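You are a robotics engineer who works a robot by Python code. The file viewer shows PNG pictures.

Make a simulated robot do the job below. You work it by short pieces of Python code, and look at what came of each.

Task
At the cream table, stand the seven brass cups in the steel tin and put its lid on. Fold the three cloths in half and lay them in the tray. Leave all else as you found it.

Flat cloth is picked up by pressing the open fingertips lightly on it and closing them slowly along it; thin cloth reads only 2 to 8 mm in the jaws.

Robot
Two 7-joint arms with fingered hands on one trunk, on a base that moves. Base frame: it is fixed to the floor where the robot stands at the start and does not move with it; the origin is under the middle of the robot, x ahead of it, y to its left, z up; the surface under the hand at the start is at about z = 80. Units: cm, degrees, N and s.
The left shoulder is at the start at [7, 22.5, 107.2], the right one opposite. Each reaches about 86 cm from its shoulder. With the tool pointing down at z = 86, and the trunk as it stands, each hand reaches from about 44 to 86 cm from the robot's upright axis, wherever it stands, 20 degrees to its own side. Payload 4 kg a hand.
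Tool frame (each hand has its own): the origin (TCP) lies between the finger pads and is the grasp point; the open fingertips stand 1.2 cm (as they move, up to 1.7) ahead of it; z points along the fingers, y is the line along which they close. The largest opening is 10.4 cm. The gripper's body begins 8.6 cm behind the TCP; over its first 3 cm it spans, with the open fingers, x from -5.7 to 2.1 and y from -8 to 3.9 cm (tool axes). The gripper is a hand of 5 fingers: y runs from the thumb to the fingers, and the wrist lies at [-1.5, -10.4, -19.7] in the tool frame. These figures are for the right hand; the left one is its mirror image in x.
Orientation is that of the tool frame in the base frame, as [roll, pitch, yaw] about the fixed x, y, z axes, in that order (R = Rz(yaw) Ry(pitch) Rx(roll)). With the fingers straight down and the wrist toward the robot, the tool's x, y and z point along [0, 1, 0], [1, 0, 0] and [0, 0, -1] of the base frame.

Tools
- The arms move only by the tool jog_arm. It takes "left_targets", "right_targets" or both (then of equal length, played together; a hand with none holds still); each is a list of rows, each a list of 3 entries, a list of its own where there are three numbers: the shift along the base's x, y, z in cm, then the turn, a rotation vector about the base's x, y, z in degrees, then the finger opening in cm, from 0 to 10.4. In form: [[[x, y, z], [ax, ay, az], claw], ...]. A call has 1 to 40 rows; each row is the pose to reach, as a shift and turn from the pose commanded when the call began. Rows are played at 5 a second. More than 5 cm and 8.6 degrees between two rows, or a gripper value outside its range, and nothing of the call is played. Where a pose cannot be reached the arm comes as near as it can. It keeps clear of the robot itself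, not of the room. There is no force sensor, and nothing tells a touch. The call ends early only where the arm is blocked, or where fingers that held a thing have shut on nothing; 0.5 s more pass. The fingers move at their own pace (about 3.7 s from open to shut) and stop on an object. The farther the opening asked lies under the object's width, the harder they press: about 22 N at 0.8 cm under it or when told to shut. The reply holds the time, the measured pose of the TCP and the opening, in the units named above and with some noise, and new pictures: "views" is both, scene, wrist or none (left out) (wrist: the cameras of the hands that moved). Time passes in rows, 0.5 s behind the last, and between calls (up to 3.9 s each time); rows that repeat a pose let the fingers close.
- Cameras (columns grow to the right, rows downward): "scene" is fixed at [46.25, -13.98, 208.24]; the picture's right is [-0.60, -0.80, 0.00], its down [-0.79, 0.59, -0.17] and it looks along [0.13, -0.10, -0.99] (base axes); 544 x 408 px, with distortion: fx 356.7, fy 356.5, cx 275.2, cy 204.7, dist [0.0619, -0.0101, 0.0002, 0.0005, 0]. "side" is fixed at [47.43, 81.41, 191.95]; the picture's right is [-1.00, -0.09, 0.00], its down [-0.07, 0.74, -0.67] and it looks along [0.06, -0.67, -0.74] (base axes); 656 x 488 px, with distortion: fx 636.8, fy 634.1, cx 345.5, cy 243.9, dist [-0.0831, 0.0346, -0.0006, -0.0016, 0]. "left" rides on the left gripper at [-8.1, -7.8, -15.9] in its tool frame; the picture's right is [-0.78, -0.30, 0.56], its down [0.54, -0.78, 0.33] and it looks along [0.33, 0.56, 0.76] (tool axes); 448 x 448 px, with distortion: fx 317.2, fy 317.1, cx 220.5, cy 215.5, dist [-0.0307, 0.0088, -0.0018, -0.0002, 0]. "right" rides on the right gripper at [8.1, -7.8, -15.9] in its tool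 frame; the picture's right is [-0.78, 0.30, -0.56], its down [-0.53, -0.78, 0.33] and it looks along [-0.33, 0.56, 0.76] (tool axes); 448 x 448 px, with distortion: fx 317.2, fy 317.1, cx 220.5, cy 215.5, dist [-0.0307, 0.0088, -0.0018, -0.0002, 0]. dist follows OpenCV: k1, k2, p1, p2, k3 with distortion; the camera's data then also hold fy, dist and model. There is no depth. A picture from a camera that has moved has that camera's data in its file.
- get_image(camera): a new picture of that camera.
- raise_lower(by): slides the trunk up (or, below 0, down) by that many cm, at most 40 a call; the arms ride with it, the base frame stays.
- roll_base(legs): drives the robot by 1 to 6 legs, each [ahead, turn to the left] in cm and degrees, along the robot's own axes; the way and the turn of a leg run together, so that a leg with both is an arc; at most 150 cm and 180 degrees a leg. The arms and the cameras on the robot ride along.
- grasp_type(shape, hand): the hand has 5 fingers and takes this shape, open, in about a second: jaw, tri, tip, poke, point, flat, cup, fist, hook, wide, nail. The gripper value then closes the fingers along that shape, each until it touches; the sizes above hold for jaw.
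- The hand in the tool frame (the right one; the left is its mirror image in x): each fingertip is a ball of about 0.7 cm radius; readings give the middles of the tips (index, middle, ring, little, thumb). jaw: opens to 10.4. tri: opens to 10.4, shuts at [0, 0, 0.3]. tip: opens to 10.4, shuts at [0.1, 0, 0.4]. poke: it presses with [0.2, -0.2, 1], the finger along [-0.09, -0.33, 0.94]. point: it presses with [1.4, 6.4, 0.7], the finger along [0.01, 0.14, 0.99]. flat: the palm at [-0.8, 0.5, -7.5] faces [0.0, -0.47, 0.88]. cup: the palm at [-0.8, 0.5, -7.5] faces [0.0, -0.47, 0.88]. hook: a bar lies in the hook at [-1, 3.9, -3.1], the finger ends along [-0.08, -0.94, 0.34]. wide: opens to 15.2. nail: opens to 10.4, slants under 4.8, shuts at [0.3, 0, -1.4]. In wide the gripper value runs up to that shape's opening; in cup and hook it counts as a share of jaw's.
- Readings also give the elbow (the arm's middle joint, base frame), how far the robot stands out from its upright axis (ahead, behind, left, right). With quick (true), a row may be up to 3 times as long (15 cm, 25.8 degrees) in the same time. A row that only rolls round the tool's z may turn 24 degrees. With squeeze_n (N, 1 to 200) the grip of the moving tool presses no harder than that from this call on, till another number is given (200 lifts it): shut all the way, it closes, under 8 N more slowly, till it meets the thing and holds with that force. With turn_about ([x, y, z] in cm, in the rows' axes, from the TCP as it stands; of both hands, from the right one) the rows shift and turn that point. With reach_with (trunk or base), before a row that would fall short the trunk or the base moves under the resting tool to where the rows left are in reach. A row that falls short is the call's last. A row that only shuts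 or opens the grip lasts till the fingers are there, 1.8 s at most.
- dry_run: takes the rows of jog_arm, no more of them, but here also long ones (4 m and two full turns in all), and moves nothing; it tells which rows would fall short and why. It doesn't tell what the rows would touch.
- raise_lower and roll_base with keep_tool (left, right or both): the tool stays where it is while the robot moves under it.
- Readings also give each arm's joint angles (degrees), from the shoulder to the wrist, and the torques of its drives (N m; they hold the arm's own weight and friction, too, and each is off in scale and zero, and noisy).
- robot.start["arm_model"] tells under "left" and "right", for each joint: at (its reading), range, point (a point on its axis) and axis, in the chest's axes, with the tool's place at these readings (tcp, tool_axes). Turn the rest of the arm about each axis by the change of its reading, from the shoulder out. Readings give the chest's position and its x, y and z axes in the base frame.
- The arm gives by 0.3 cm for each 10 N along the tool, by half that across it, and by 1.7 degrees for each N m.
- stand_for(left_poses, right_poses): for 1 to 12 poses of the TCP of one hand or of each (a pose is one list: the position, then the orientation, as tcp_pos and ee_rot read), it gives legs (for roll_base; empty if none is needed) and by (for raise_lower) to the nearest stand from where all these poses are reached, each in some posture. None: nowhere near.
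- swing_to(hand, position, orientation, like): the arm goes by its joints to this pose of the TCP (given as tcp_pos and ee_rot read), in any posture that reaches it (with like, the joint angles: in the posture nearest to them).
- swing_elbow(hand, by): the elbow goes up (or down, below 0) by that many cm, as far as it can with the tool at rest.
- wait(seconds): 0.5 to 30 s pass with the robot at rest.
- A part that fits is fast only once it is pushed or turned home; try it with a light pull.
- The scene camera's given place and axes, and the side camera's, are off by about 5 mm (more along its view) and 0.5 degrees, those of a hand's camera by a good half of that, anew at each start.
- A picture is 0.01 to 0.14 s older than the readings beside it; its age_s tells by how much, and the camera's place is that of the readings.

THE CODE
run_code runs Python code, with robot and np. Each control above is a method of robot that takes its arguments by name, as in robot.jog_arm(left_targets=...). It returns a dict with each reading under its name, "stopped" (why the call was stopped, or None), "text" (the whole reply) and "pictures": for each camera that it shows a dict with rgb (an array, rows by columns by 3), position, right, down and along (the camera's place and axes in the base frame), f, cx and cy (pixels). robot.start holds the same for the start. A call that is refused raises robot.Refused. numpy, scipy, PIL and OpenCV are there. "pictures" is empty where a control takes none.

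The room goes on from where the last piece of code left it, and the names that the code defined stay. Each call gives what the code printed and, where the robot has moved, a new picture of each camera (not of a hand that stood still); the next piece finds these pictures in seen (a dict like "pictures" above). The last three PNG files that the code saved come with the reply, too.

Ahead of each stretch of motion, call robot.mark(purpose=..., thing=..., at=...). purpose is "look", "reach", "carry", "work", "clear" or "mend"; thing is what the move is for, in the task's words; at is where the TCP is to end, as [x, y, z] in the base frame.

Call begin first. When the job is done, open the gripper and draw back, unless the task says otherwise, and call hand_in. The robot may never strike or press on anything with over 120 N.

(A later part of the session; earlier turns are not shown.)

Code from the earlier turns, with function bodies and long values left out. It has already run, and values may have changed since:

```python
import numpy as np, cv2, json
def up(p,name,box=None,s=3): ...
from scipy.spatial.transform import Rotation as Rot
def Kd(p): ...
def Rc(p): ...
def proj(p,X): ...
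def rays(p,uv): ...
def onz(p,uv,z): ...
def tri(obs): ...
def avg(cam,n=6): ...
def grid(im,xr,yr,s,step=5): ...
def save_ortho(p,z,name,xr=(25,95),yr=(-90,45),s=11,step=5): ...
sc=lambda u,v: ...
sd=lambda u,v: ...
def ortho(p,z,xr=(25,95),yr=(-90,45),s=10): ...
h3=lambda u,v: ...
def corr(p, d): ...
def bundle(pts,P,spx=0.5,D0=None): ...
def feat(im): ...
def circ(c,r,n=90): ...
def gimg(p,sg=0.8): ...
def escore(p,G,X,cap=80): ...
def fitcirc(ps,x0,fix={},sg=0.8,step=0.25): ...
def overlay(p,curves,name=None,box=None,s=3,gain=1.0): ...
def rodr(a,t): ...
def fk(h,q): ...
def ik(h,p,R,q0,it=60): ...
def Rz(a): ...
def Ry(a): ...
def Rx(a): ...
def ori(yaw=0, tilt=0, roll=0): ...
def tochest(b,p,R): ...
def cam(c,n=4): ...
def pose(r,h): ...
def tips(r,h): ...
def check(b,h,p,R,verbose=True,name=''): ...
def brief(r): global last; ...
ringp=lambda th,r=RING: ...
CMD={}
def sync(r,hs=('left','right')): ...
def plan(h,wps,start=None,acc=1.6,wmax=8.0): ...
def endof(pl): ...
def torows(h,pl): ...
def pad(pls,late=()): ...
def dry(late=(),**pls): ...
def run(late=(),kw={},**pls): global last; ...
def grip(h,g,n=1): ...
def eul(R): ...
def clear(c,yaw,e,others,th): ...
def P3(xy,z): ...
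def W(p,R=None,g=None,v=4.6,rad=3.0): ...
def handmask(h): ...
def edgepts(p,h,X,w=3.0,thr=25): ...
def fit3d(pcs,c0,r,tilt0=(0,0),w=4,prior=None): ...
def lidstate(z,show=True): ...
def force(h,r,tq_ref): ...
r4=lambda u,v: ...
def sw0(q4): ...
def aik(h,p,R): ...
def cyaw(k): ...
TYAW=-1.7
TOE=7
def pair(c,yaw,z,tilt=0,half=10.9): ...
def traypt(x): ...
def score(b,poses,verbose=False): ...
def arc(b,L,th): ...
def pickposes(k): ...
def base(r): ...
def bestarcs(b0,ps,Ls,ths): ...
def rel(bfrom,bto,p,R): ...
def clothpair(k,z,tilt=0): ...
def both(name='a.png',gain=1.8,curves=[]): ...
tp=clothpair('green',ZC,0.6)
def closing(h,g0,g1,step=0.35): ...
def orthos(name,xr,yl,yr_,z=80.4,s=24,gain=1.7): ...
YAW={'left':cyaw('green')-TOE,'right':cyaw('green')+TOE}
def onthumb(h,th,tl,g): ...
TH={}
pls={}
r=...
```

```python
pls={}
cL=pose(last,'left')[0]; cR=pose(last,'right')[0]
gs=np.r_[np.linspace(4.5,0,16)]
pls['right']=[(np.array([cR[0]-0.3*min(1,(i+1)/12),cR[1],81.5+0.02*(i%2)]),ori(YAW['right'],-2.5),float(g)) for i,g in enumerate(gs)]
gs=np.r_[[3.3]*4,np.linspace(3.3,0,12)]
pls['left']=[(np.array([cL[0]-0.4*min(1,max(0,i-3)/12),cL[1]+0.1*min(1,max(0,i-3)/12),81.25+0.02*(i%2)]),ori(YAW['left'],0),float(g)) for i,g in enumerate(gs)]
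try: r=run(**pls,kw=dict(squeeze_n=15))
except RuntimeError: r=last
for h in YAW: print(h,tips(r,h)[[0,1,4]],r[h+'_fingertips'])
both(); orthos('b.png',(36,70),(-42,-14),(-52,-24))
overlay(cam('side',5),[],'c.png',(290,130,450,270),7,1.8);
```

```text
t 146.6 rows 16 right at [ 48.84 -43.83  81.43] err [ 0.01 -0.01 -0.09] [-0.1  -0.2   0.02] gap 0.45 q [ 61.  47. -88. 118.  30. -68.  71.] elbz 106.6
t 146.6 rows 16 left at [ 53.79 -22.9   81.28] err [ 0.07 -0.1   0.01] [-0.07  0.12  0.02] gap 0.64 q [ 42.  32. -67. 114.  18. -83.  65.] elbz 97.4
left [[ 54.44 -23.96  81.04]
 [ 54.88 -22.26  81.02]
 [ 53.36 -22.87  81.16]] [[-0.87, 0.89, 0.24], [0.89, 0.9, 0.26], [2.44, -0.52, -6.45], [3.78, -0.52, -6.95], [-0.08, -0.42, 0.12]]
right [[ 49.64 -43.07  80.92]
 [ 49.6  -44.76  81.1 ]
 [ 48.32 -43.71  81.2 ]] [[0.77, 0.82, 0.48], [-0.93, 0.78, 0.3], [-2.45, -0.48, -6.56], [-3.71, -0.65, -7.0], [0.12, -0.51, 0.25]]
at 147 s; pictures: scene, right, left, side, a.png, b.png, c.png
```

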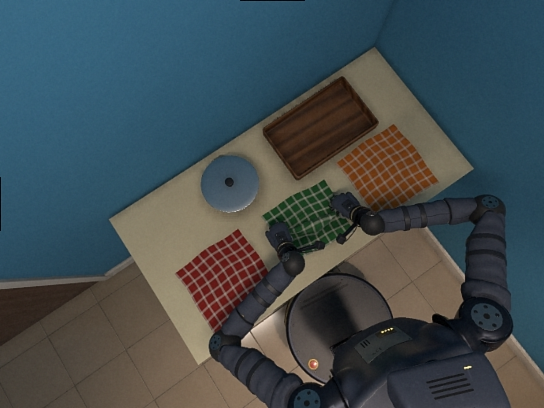

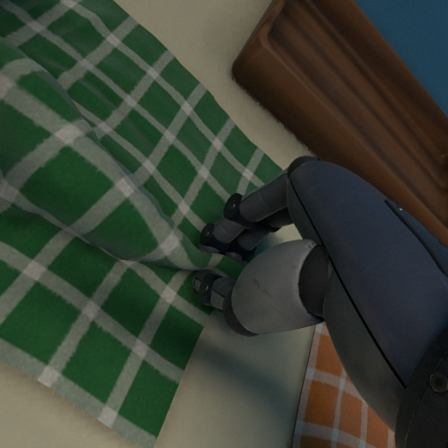

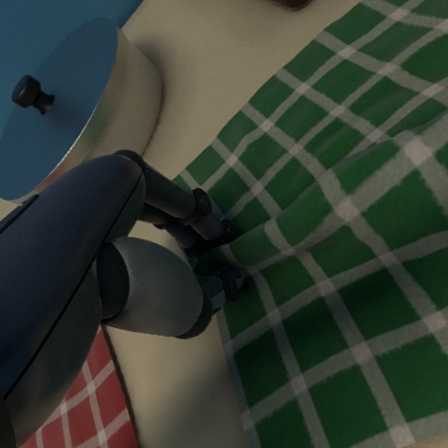

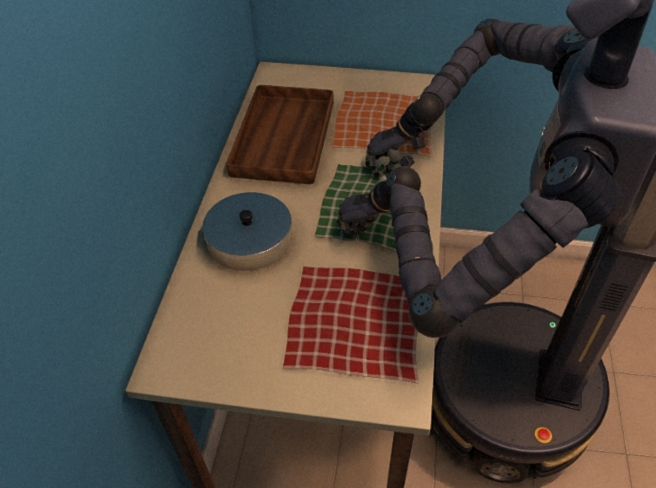

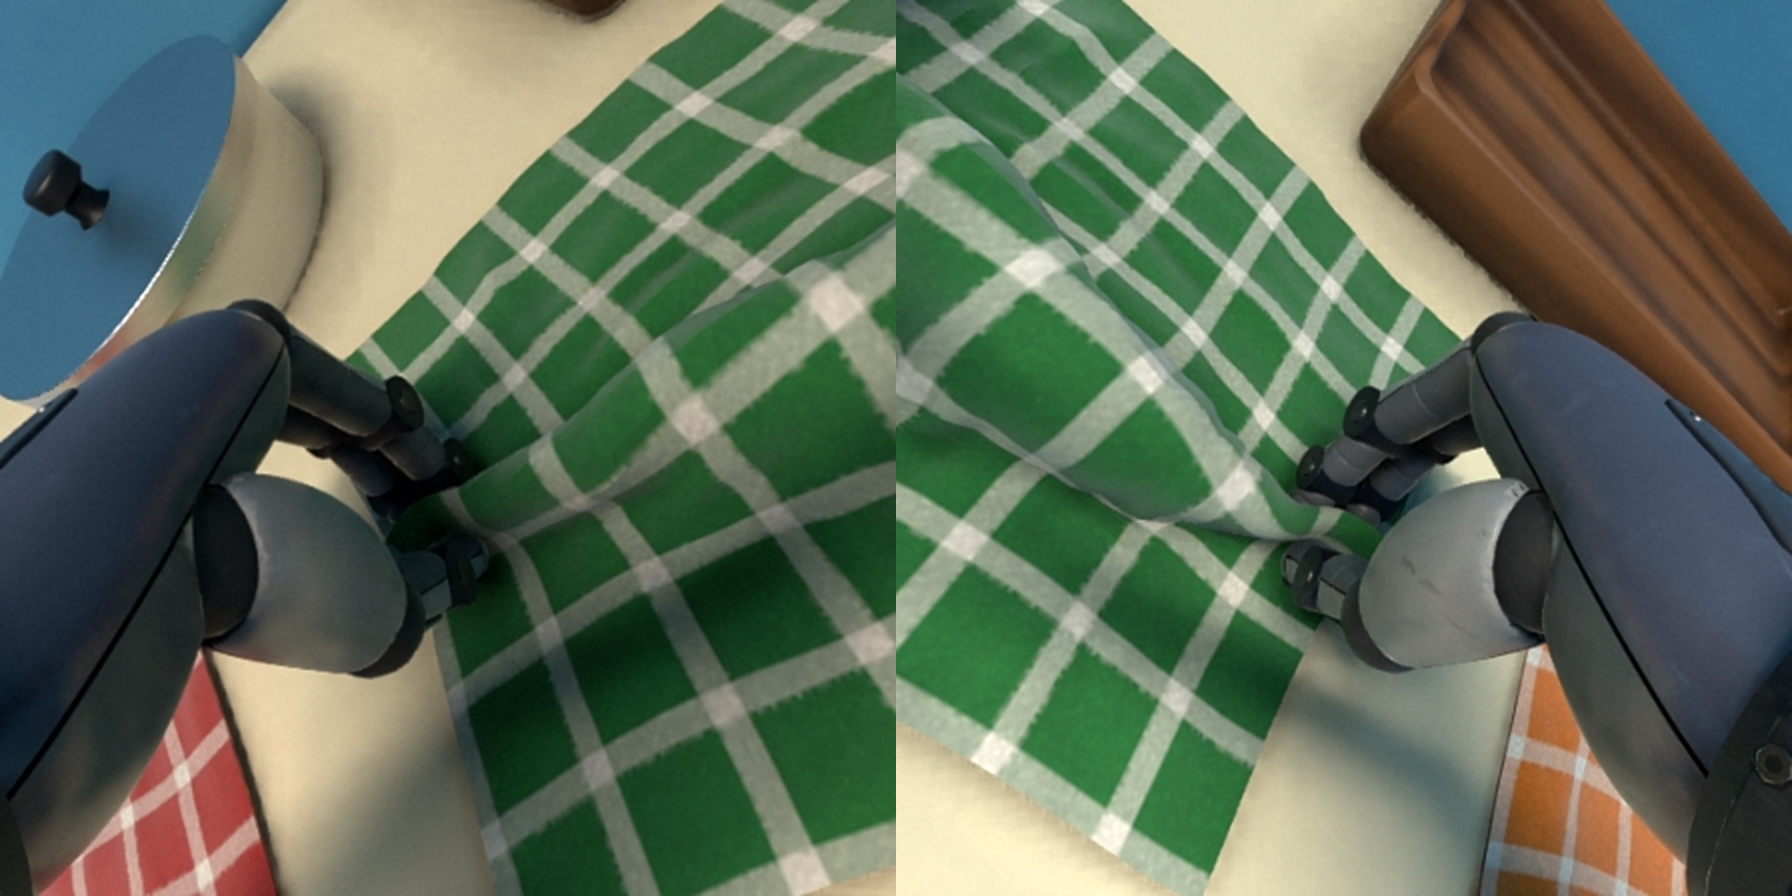

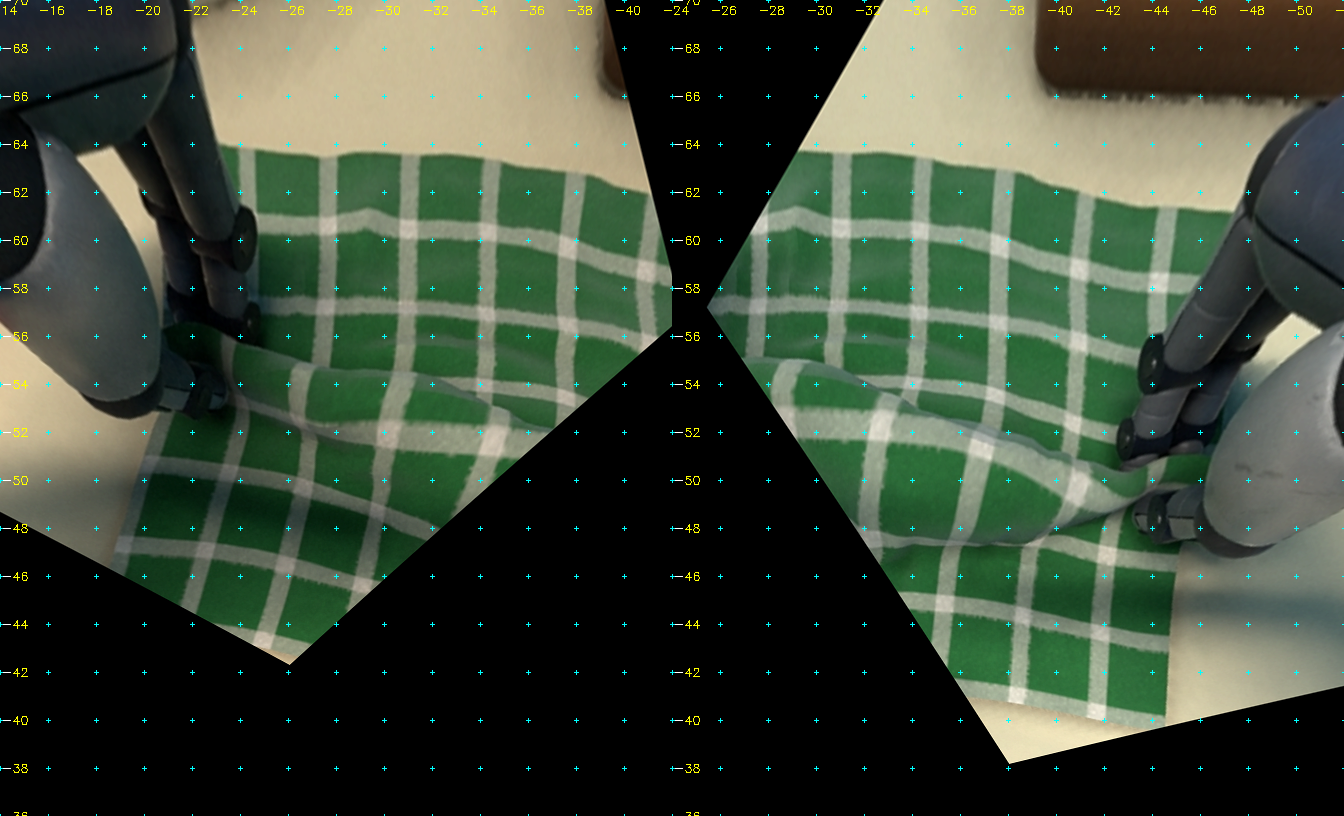

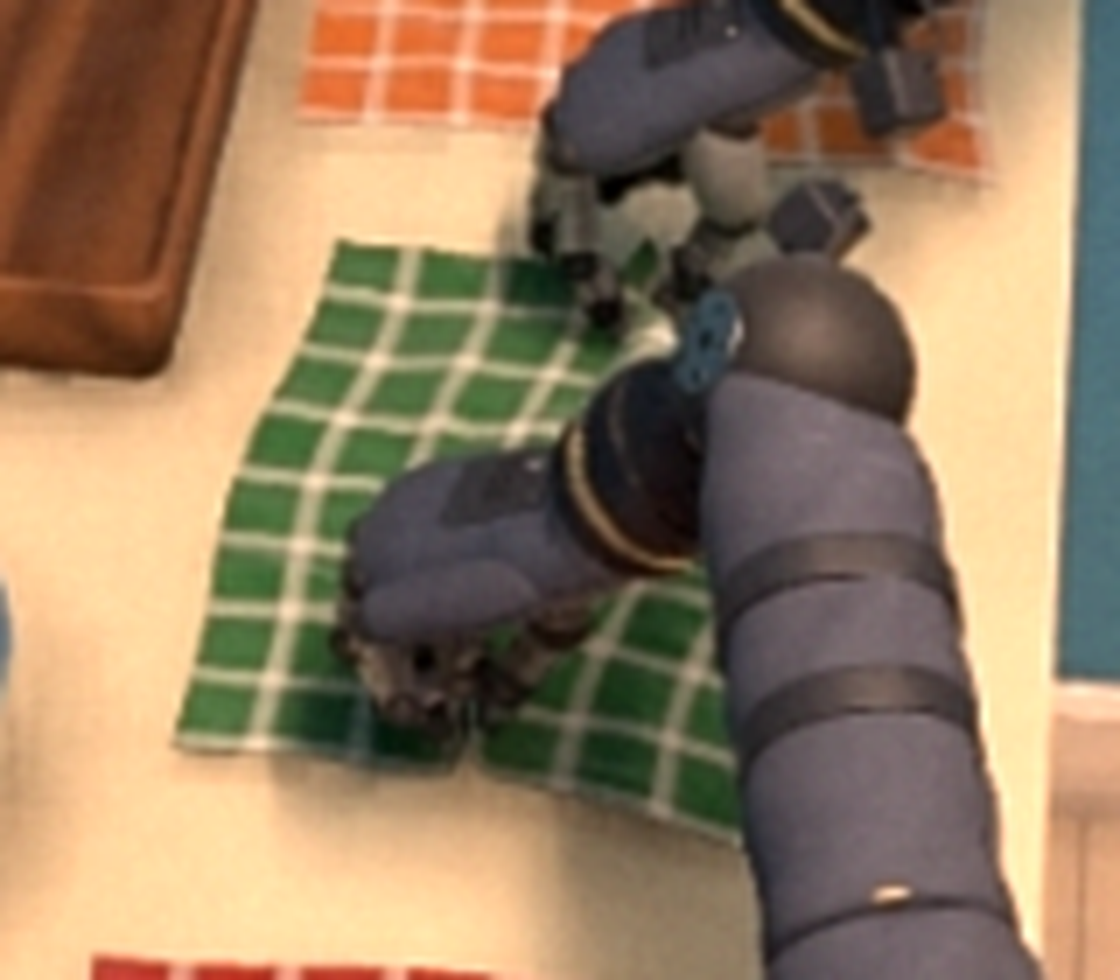

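```python
cen=(CMD['left']['p'][:2]+CMD['right']['p'][:2])/2; HALF=10.8
robot.mark(purpose='work',thing='green cloth',at=[cen[0],cen[1],97])
tp=pair(cen+[1.0,0],-9,97,0,HALF)
pls={h:plan(h,[W(*tp[h],v=1.4)],acc=0.5) for h in tp}
d=dry(**pls); assert 'every row is in reach' in d['text']
r=run(**pls)
both()
overlay(cam('side',5),[],'c.png',(270,80,450,270),7,1.8);
```

```text
dry: every row is in reach
left fingertips at the last pose, as now bent (base frame): [[54.6, -23.7, 96.6], [55.0, -22.0, 96.6], [54.2, -20.2, 103.5], [54.5, -19.0, 103.9], [53.5, -22.6, 96.8]]
right fingertips at the last pose, as now bent (base frame): [[51.4, -43.1, 96.5], [51.5, -44.9, 96.6], [50.0, -46.5, 103.4], [49.9, -47.7, 103.9], [50.1, -43.9, 96.7]]
t 149.7 rows 13 left at [ 53.93 -22.66  96.87] err [-0.03 -0.02 -0.13] [-0.04  0.22 -0.2 ] gap 0.49 q [  56.   30.  -55.  122.   36. -102.   60.] elbz 102.9
t 149.7 rows 13 right at [ 50.6  -44.01  96.94] err [ 0.01 -0.03 -0.06] [0.11 0.3  0.3 ] gap 0.4 q [ 77.  48. -78. 124.  50. -82.  67.] elbz 113.2
at 151 s; pictures: scene, right, left, side, a.png, c.png
```

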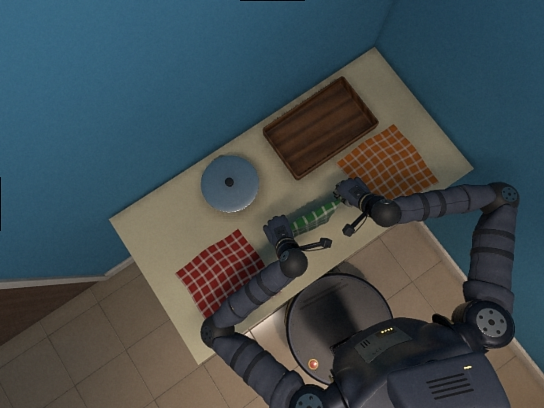

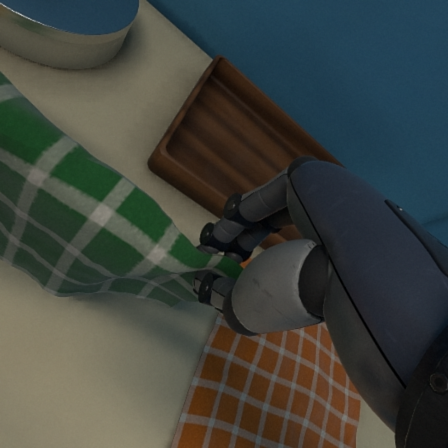

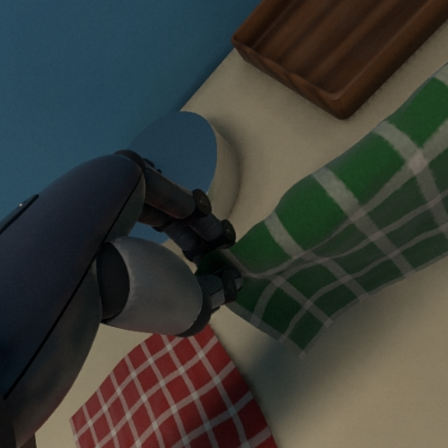

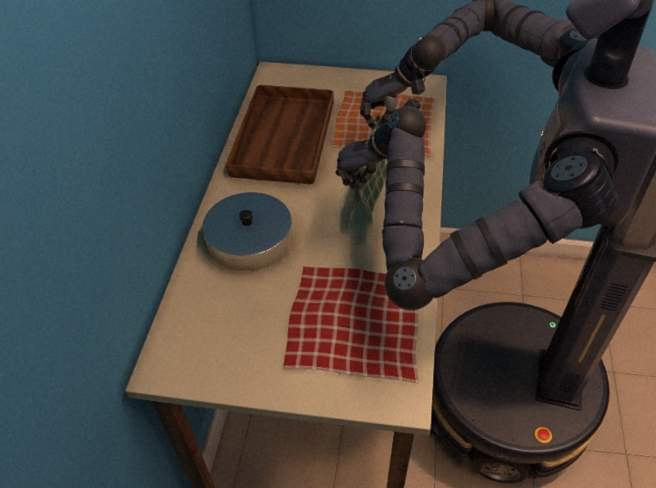

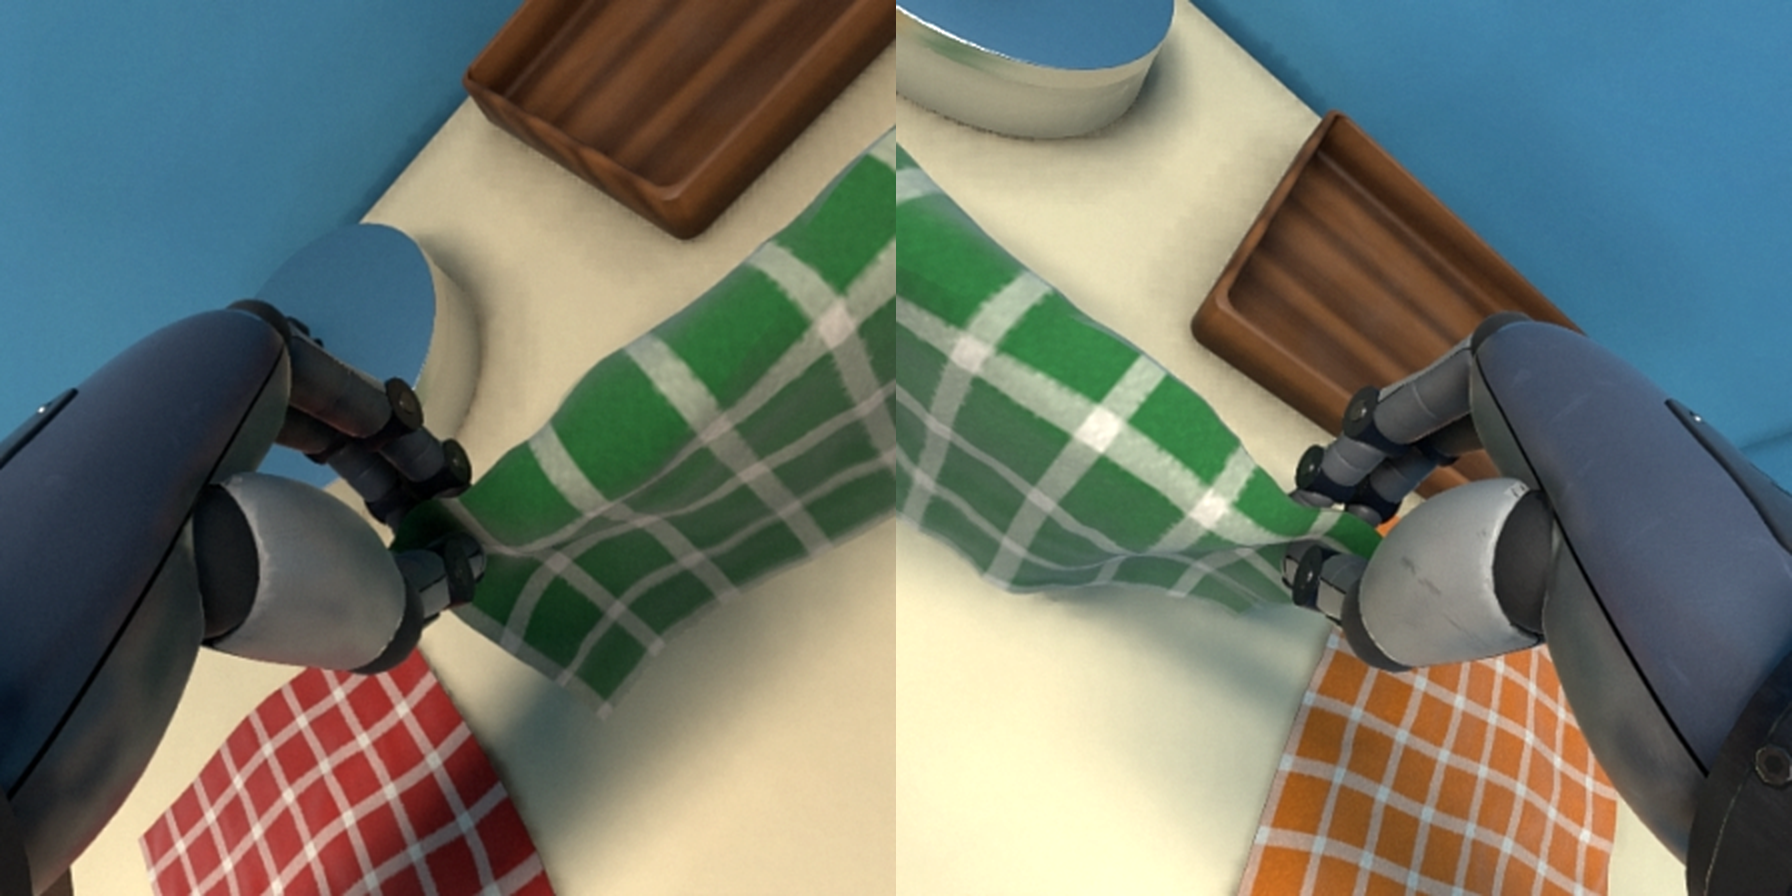

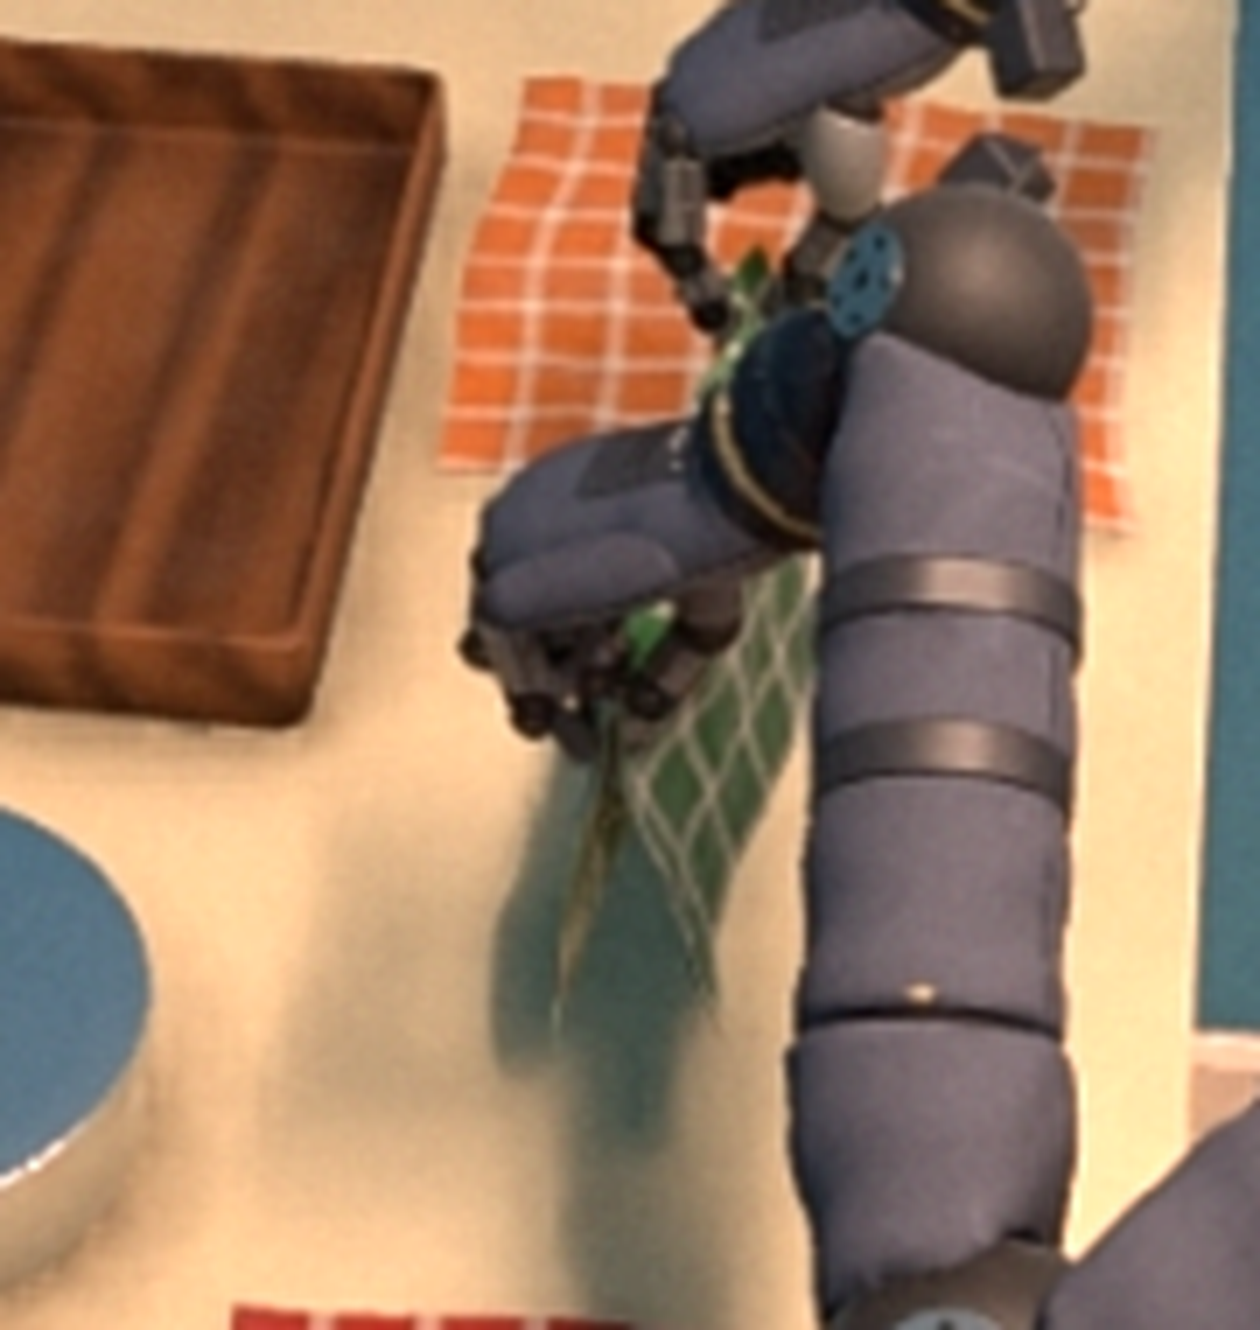

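```python
b0=base(last)
layA=[pair(traypt(64.5),TYAW,94.5,0,HALF),pair(traypt(75),TYAW,88.5,0,HALF),pair(traypt(82.5),TYAW,83,0,HALF),pair(traypt(84.5),TYAW,84,0,HALF)]
for L in [15,16.5,18,19.5]:
    o=[]
    for th in [-10,-13,-16,-19,-22]:
        b=arc(b0,L,th); c=np.mean([rel(b,b0,CMD[h]['p'],CMD[h]['R'])[0] for h in CMD],0)
        o.append((th,round(score(b,layA)),np.round(c[:2]).tolist()))
    print(L,o)
score(arc(b0,18,-15),layA,True)
```

```text
15 [(-10, 11, [64.0, -46.0]), (-13, 4, [63.0, -48.0]), (-16, -11, [61.0, -51.0]), (-19, -12, [60.0, -54.0]), (-22, -13, [58.0, -56.0])]
16.5 [(-10, 17, [65.0, -46.0]), (-13, 13, [64.0, -49.0]), (-16, 7, [63.0, -51.0]), (-19, -11, [61.0, -54.0]), (-22, -12, [60.0, -57.0])]
18 [(-10, 17, [67.0, -46.0]), (-13, 16, [66.0, -49.0]), (-16, 14, [64.0, -52.0]), (-19, 8, [63.0, -55.0]), (-22, -11, [61.0, -57.0])]
19.5 [(-10, 15, [68.0, -47.0]), (-13, 15, [67.0, -50.0]), (-16, 15, [66.0, -52.0]), (-19, 15, [64.0, -55.0]), (-22, 9, [63.0, -58.0])]
    left 28 [ 103.   15. -110.  114.   61.  -87.  120.] 38
    right 38 [  99.   53. -108.  106.   73.  -44.   31.] 42
    left 38 [  91.   20. -109.   97.   51.  -77.  104.] 45
    right 35 [  92.   34. -111.   79.   82.  -35.   21.] 52
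    left 36 [ 62.  20. -75.  79.  27. -79.  76.] 52
    right 20 [  89.   14. -127.   47.  121.  -26.   -7.] 60
    left 34 [ 57.  17. -63.  75.  21. -81.  67.] 53
    right 15 [  88.    9. -130.   38.  133.  -29.  -16.] 62
at 151 s; pictures: none, as the robot has not moved
```

```python
robot.mark(purpose='carry',thing='green cloth',at=[82.5,-47.3,83])
r=robot.roll_base(legs=[[20,-19]]); brief(r); sync(r); print(base(r))
def pairpath(wps,half,acc=0.8,g=0.0):
    """wps: (centre xy, yaw, z, tilt, v, rad); both hands move as one rigid pair"""
    c0=(CMD['left']['p']+CMD['right']['p'])/2; d=CMD['left']['p']-CMD['right']['p']; y0=np.degrees(np.arctan2(-d[0],d[1]))
    cp=plan(None,[W(P3(w[0],w[2]),Rz(w[1])@Ry(-w[3]),v=w[4],rad=w[5]) for w in wps],start=dict(p=c0,R=Rz(y0)@Ry(-PT[0]),g=0),acc=acc,wmax=4)
    Ri=(Rz(y0)@Ry(-PT[0])).T; out={}
    for h,s in [('left',1),('right',-1)]:
        o0=Ri@(CMD[h]['p']-c0); o1=np.array([0,s*half,0.]); Q0=Ri@CMD[h]['R']; Q1=ori(-s*TOE); dq=Rot.from_matrix(Q1@Q0.T).as_rotvec()
        out[h]=[]
        for i,(p,R,_) in enumerate(cp):
            a=min(1,(i+1)/min(6,len(cp))); out[h].append((p+R@(o0+(o1-o0)*a),R@Rot.from_rotvec(dq*a).as_matrix()@Q0,g))
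    return out
PT=[0]
pls=pairpath([(traypt(65.5),TYAW,94.3,0,2.2,2),(traypt(72),TYAW,91.8,0,1.8,2),(traypt(75.5),TYAW,88.5,0,1.4,1)],HALF)
dry(**pls); print(len(pls['left']))
```

```text
t 152.9 stopped None chest [22.61, -28.52, 118.13] hd -29.4
  left [69.83, -45.52, 96.91] [-179.9, 0.1, 54.8] gap 0.49 q [57.0, 30.7, -56.0, 122.5, 36.7, -101.9, 60.8] elb [69.2, -11.3, 103.2]
  right [59.8, -64.56, 97.02] [-179.9, -0.1, 68.8] gap 0.4 q [76.8, 47.4, -77.6, 124.0, 50.2, -82.3, 67.3] elb [26.7, -83.0, 113.1]
(22.61, -28.52, -29.35400819021859, 10.929999999999993)
dry: every row is in reach
left fingertips at the last pose, as now bent (base frame): [[76.6, -48.0, 88.1], [76.8, -46.2, 88.2], [75.8, -44.6, 95.1], [75.9, -43.4, 95.5], [75.4, -47.2, 88.4]]
right fingertips at the last pose, as now bent (base frame): [[75.9, -67.7, 88.2], [76.1, -69.5, 88.2], [74.9, -71.2, 95.1], [75.0, -72.5, 95.5], [74.7, -68.7, 88.3]]
22
at 153 s; pictures: scene, right, left, side
```

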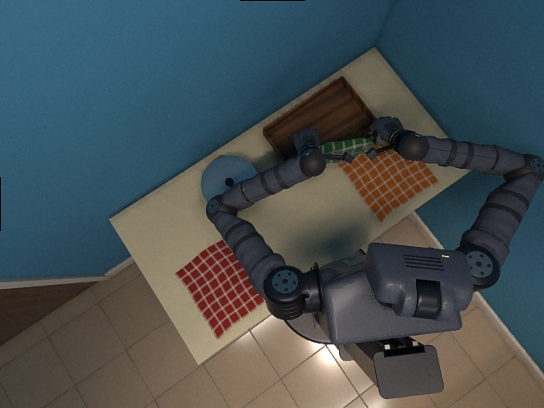

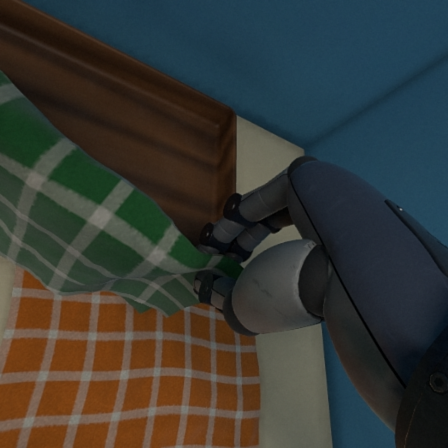

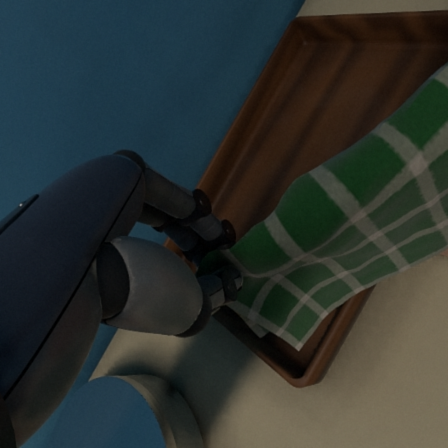

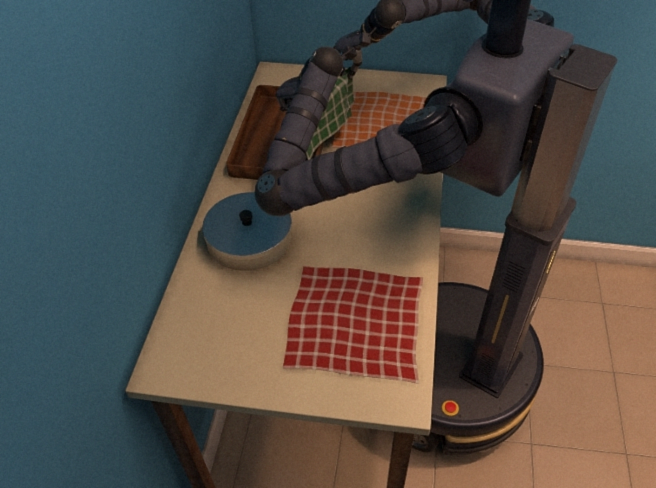

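```python
pls=pairpath([(traypt(63.8),TYAW,96.2,0,2.4,1),(traypt(65.2),TYAW,93.8,0,1.8,1.5),(traypt(72),TYAW,91.8,0,1.8,2),(traypt(75.5),TYAW,88.5,0,1.4,1)],HALF)
d=dry(**pls); assert 'every row is in reach' in d['text']
r=run(**pls)
both()
overlay(cam('side',5),[],'c.png',(210,50,400,240),7,1.8);
```

```text
dry: every row is in reach
left fingertips at the last pose, as now bent (base frame): [[76.6, -48.0, 88.1], [76.8, -46.2, 88.2], [75.8, -44.6, 95.1], [75.9, -43.4, 95.5], [75.4, -47.2, 88.4]]
right fingertips at the last pose, as now bent (base frame): [[75.9, -67.7, 88.2], [76.1, -69.5, 88.2], [74.9, -71.2, 95.1], [75.0, -72.5, 95.5], [74.7, -68.7, 88.3]]
t 158.7 rows 23 left at [ 75.85 -47.13  88.5 ] err [ 0.03 -0.07  0.  ] [ 0.1  -0.02  0.1 ] gap 0.49 q [ 78.  30. -92. 105.  41. -90.  99.] elbz 111.6
t 158.7 rows 23 right at [ 75.21 -68.73  88.44] err [ 0.03 -0.07 -0.06] [-0.01  0.1  -0.  ] gap 0.4 q [ 72.  31. -79.  79.  66. -53.  15.] elbz 109.5
at 159 s; pictures: scene, right, left, side, a.png, c.png
```

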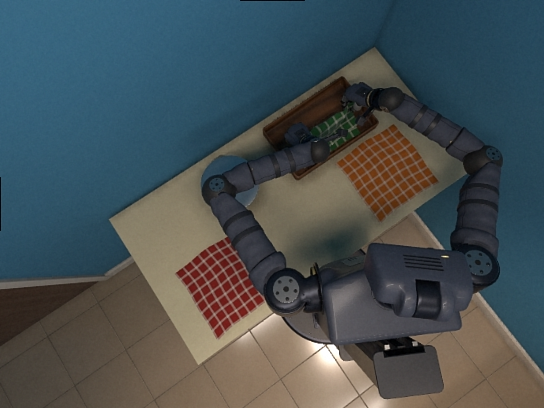

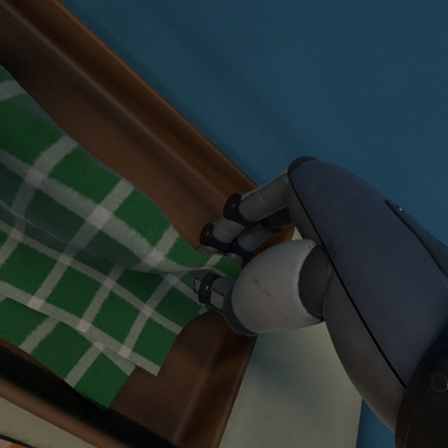

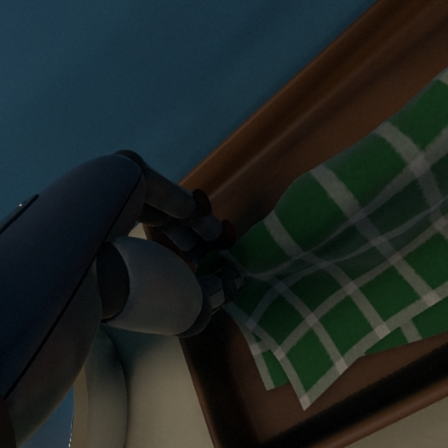

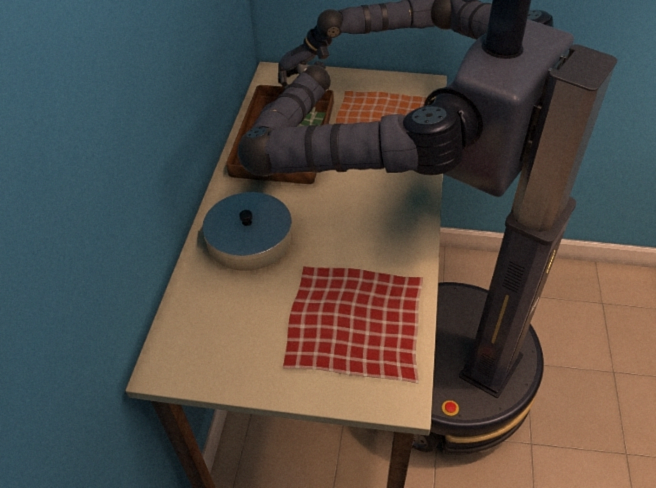

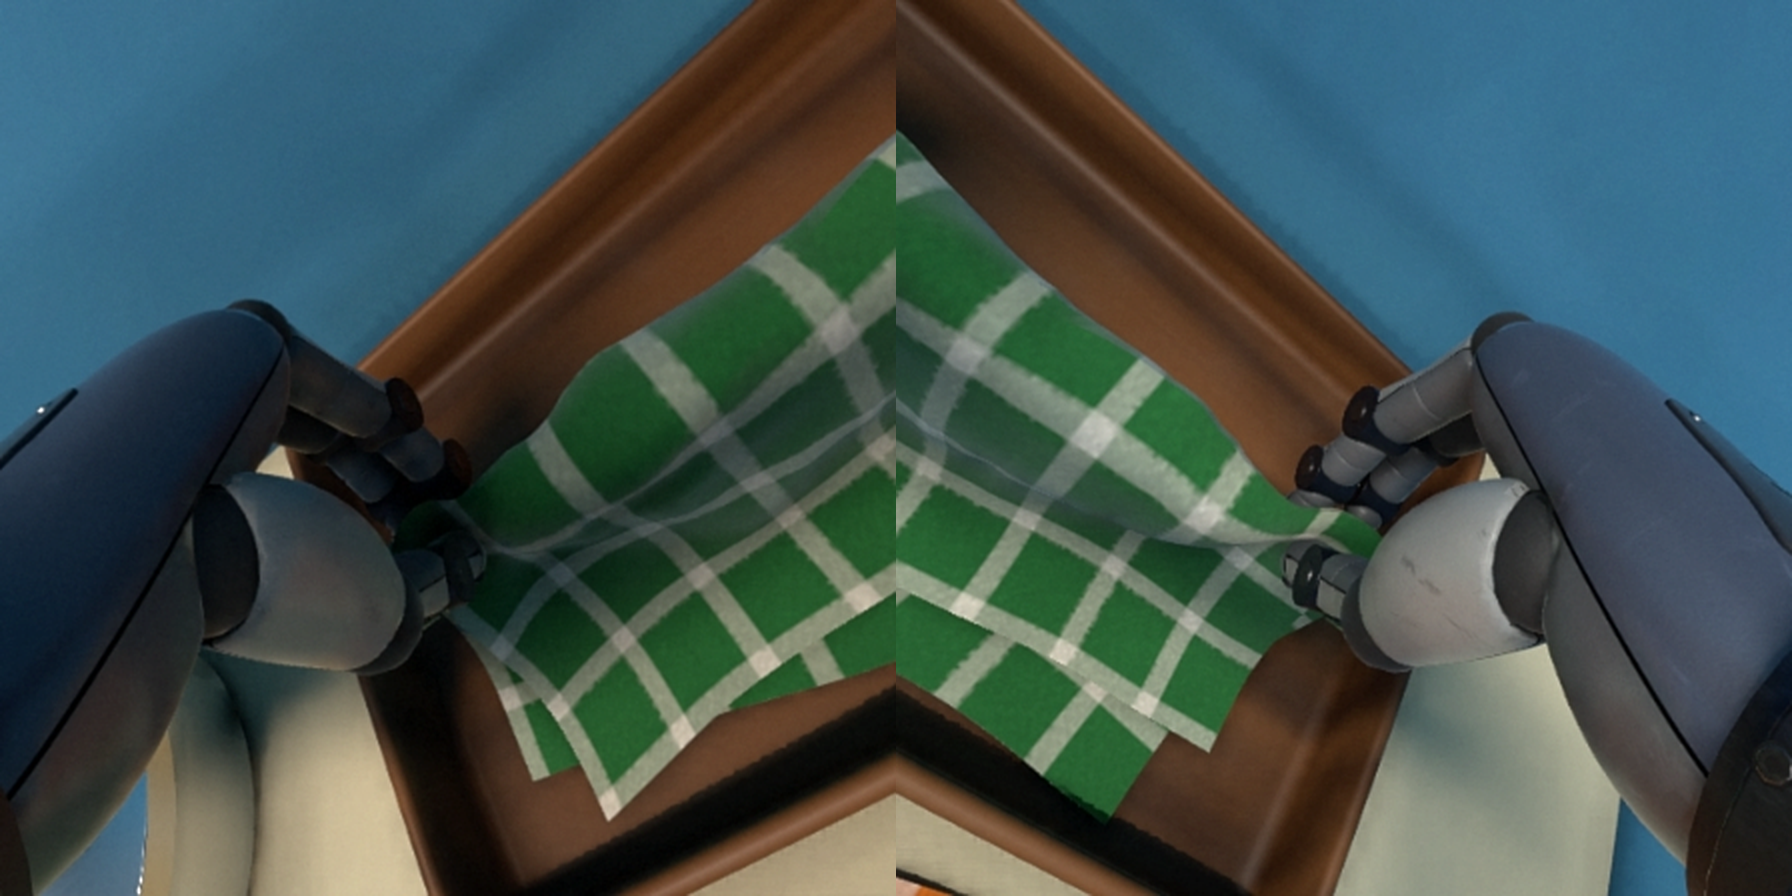

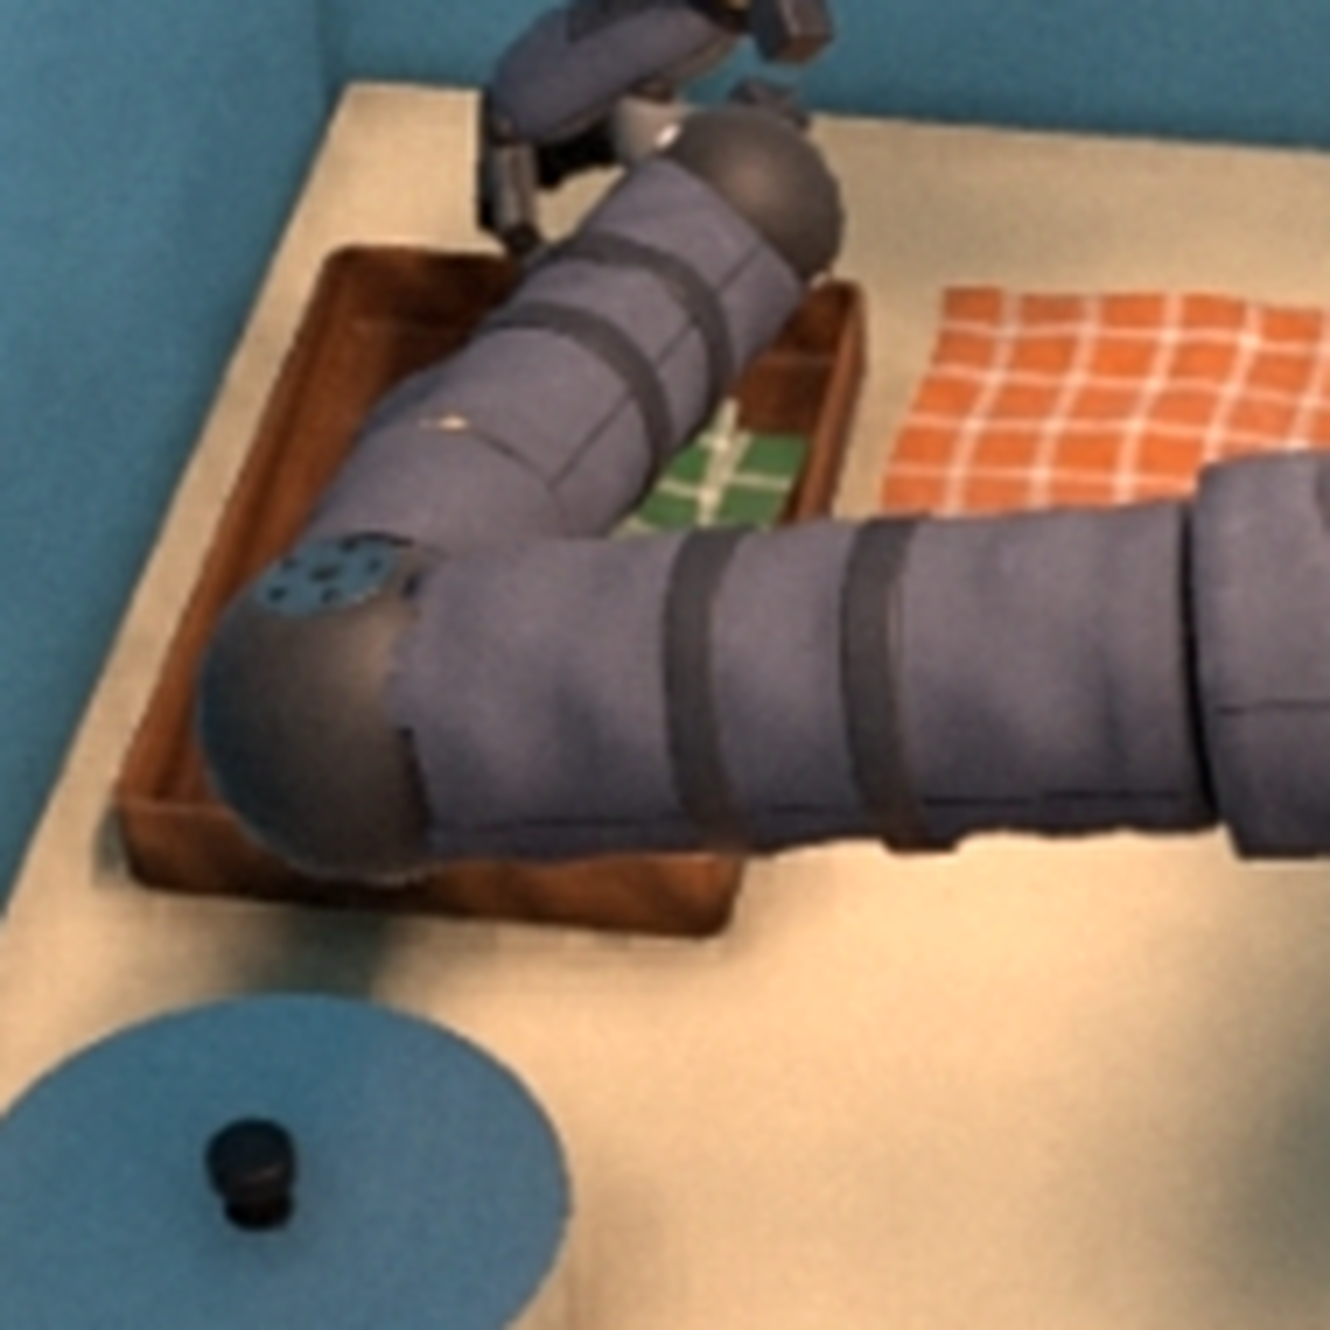

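```python
pR=cam('right',3);pS=cam('side',5);pL=cam('left',3)
print(tri([(pR,(158.3,375.3)),(pS,(210+733/7-.4,50+400/7-.4))]))
pls=pairpath([(traypt(79.5),TYAW,85.0,0,1.3,1),(traypt(81.8),TYAW,83.3,0,0.8,1)],HALF)
d=dry(**pls); assert 'every row is in reach' in d['text']
r=run(**pls)
both()
orthos('b.png',(62,92),(-64,-36),(-80,-52),81.6,24,2.2)
```

```text
(array([ 70.09, -71.5 ,  81.09]), [array([ 0.3, -0.8]), array([0.2, 0. ])])
dry: every row is in reach
left fingertips at the last pose, as now bent (base frame): [[82.9, -48.2, 82.9], [83.1, -46.4, 83.0], [82.1, -44.8, 89.9], [82.2, -43.6, 90.3], [81.8, -47.4, 83.2]]
right fingertips at the last pose, as now bent (base frame): [[82.2, -67.9, 83.0], [82.4, -69.7, 83.0], [81.2, -71.4, 89.9], [81.3, -72.6, 90.3], [81.0, -68.8, 83.1]]
t 160.9 rows 8 left at [ 82.16 -47.32  83.3 ] err [ 0.04 -0.07  0.  ] [ 0.1  -0.02  0.1 ] gap 0.49 q [ 73.  29. -93.  91.  37. -78.  92.] elbz 109.5
t 160.9 rows 8 right at [ 81.48 -68.87  83.26] err [ 0.   -0.03 -0.04] [0.09 0.11 0.  ] gap 0.4 q [ 70.  16. -80.  53.  71. -46.   2.] elbz 107.7
at 161 s; pictures: scene, right, left, side, a.png, b.png
```

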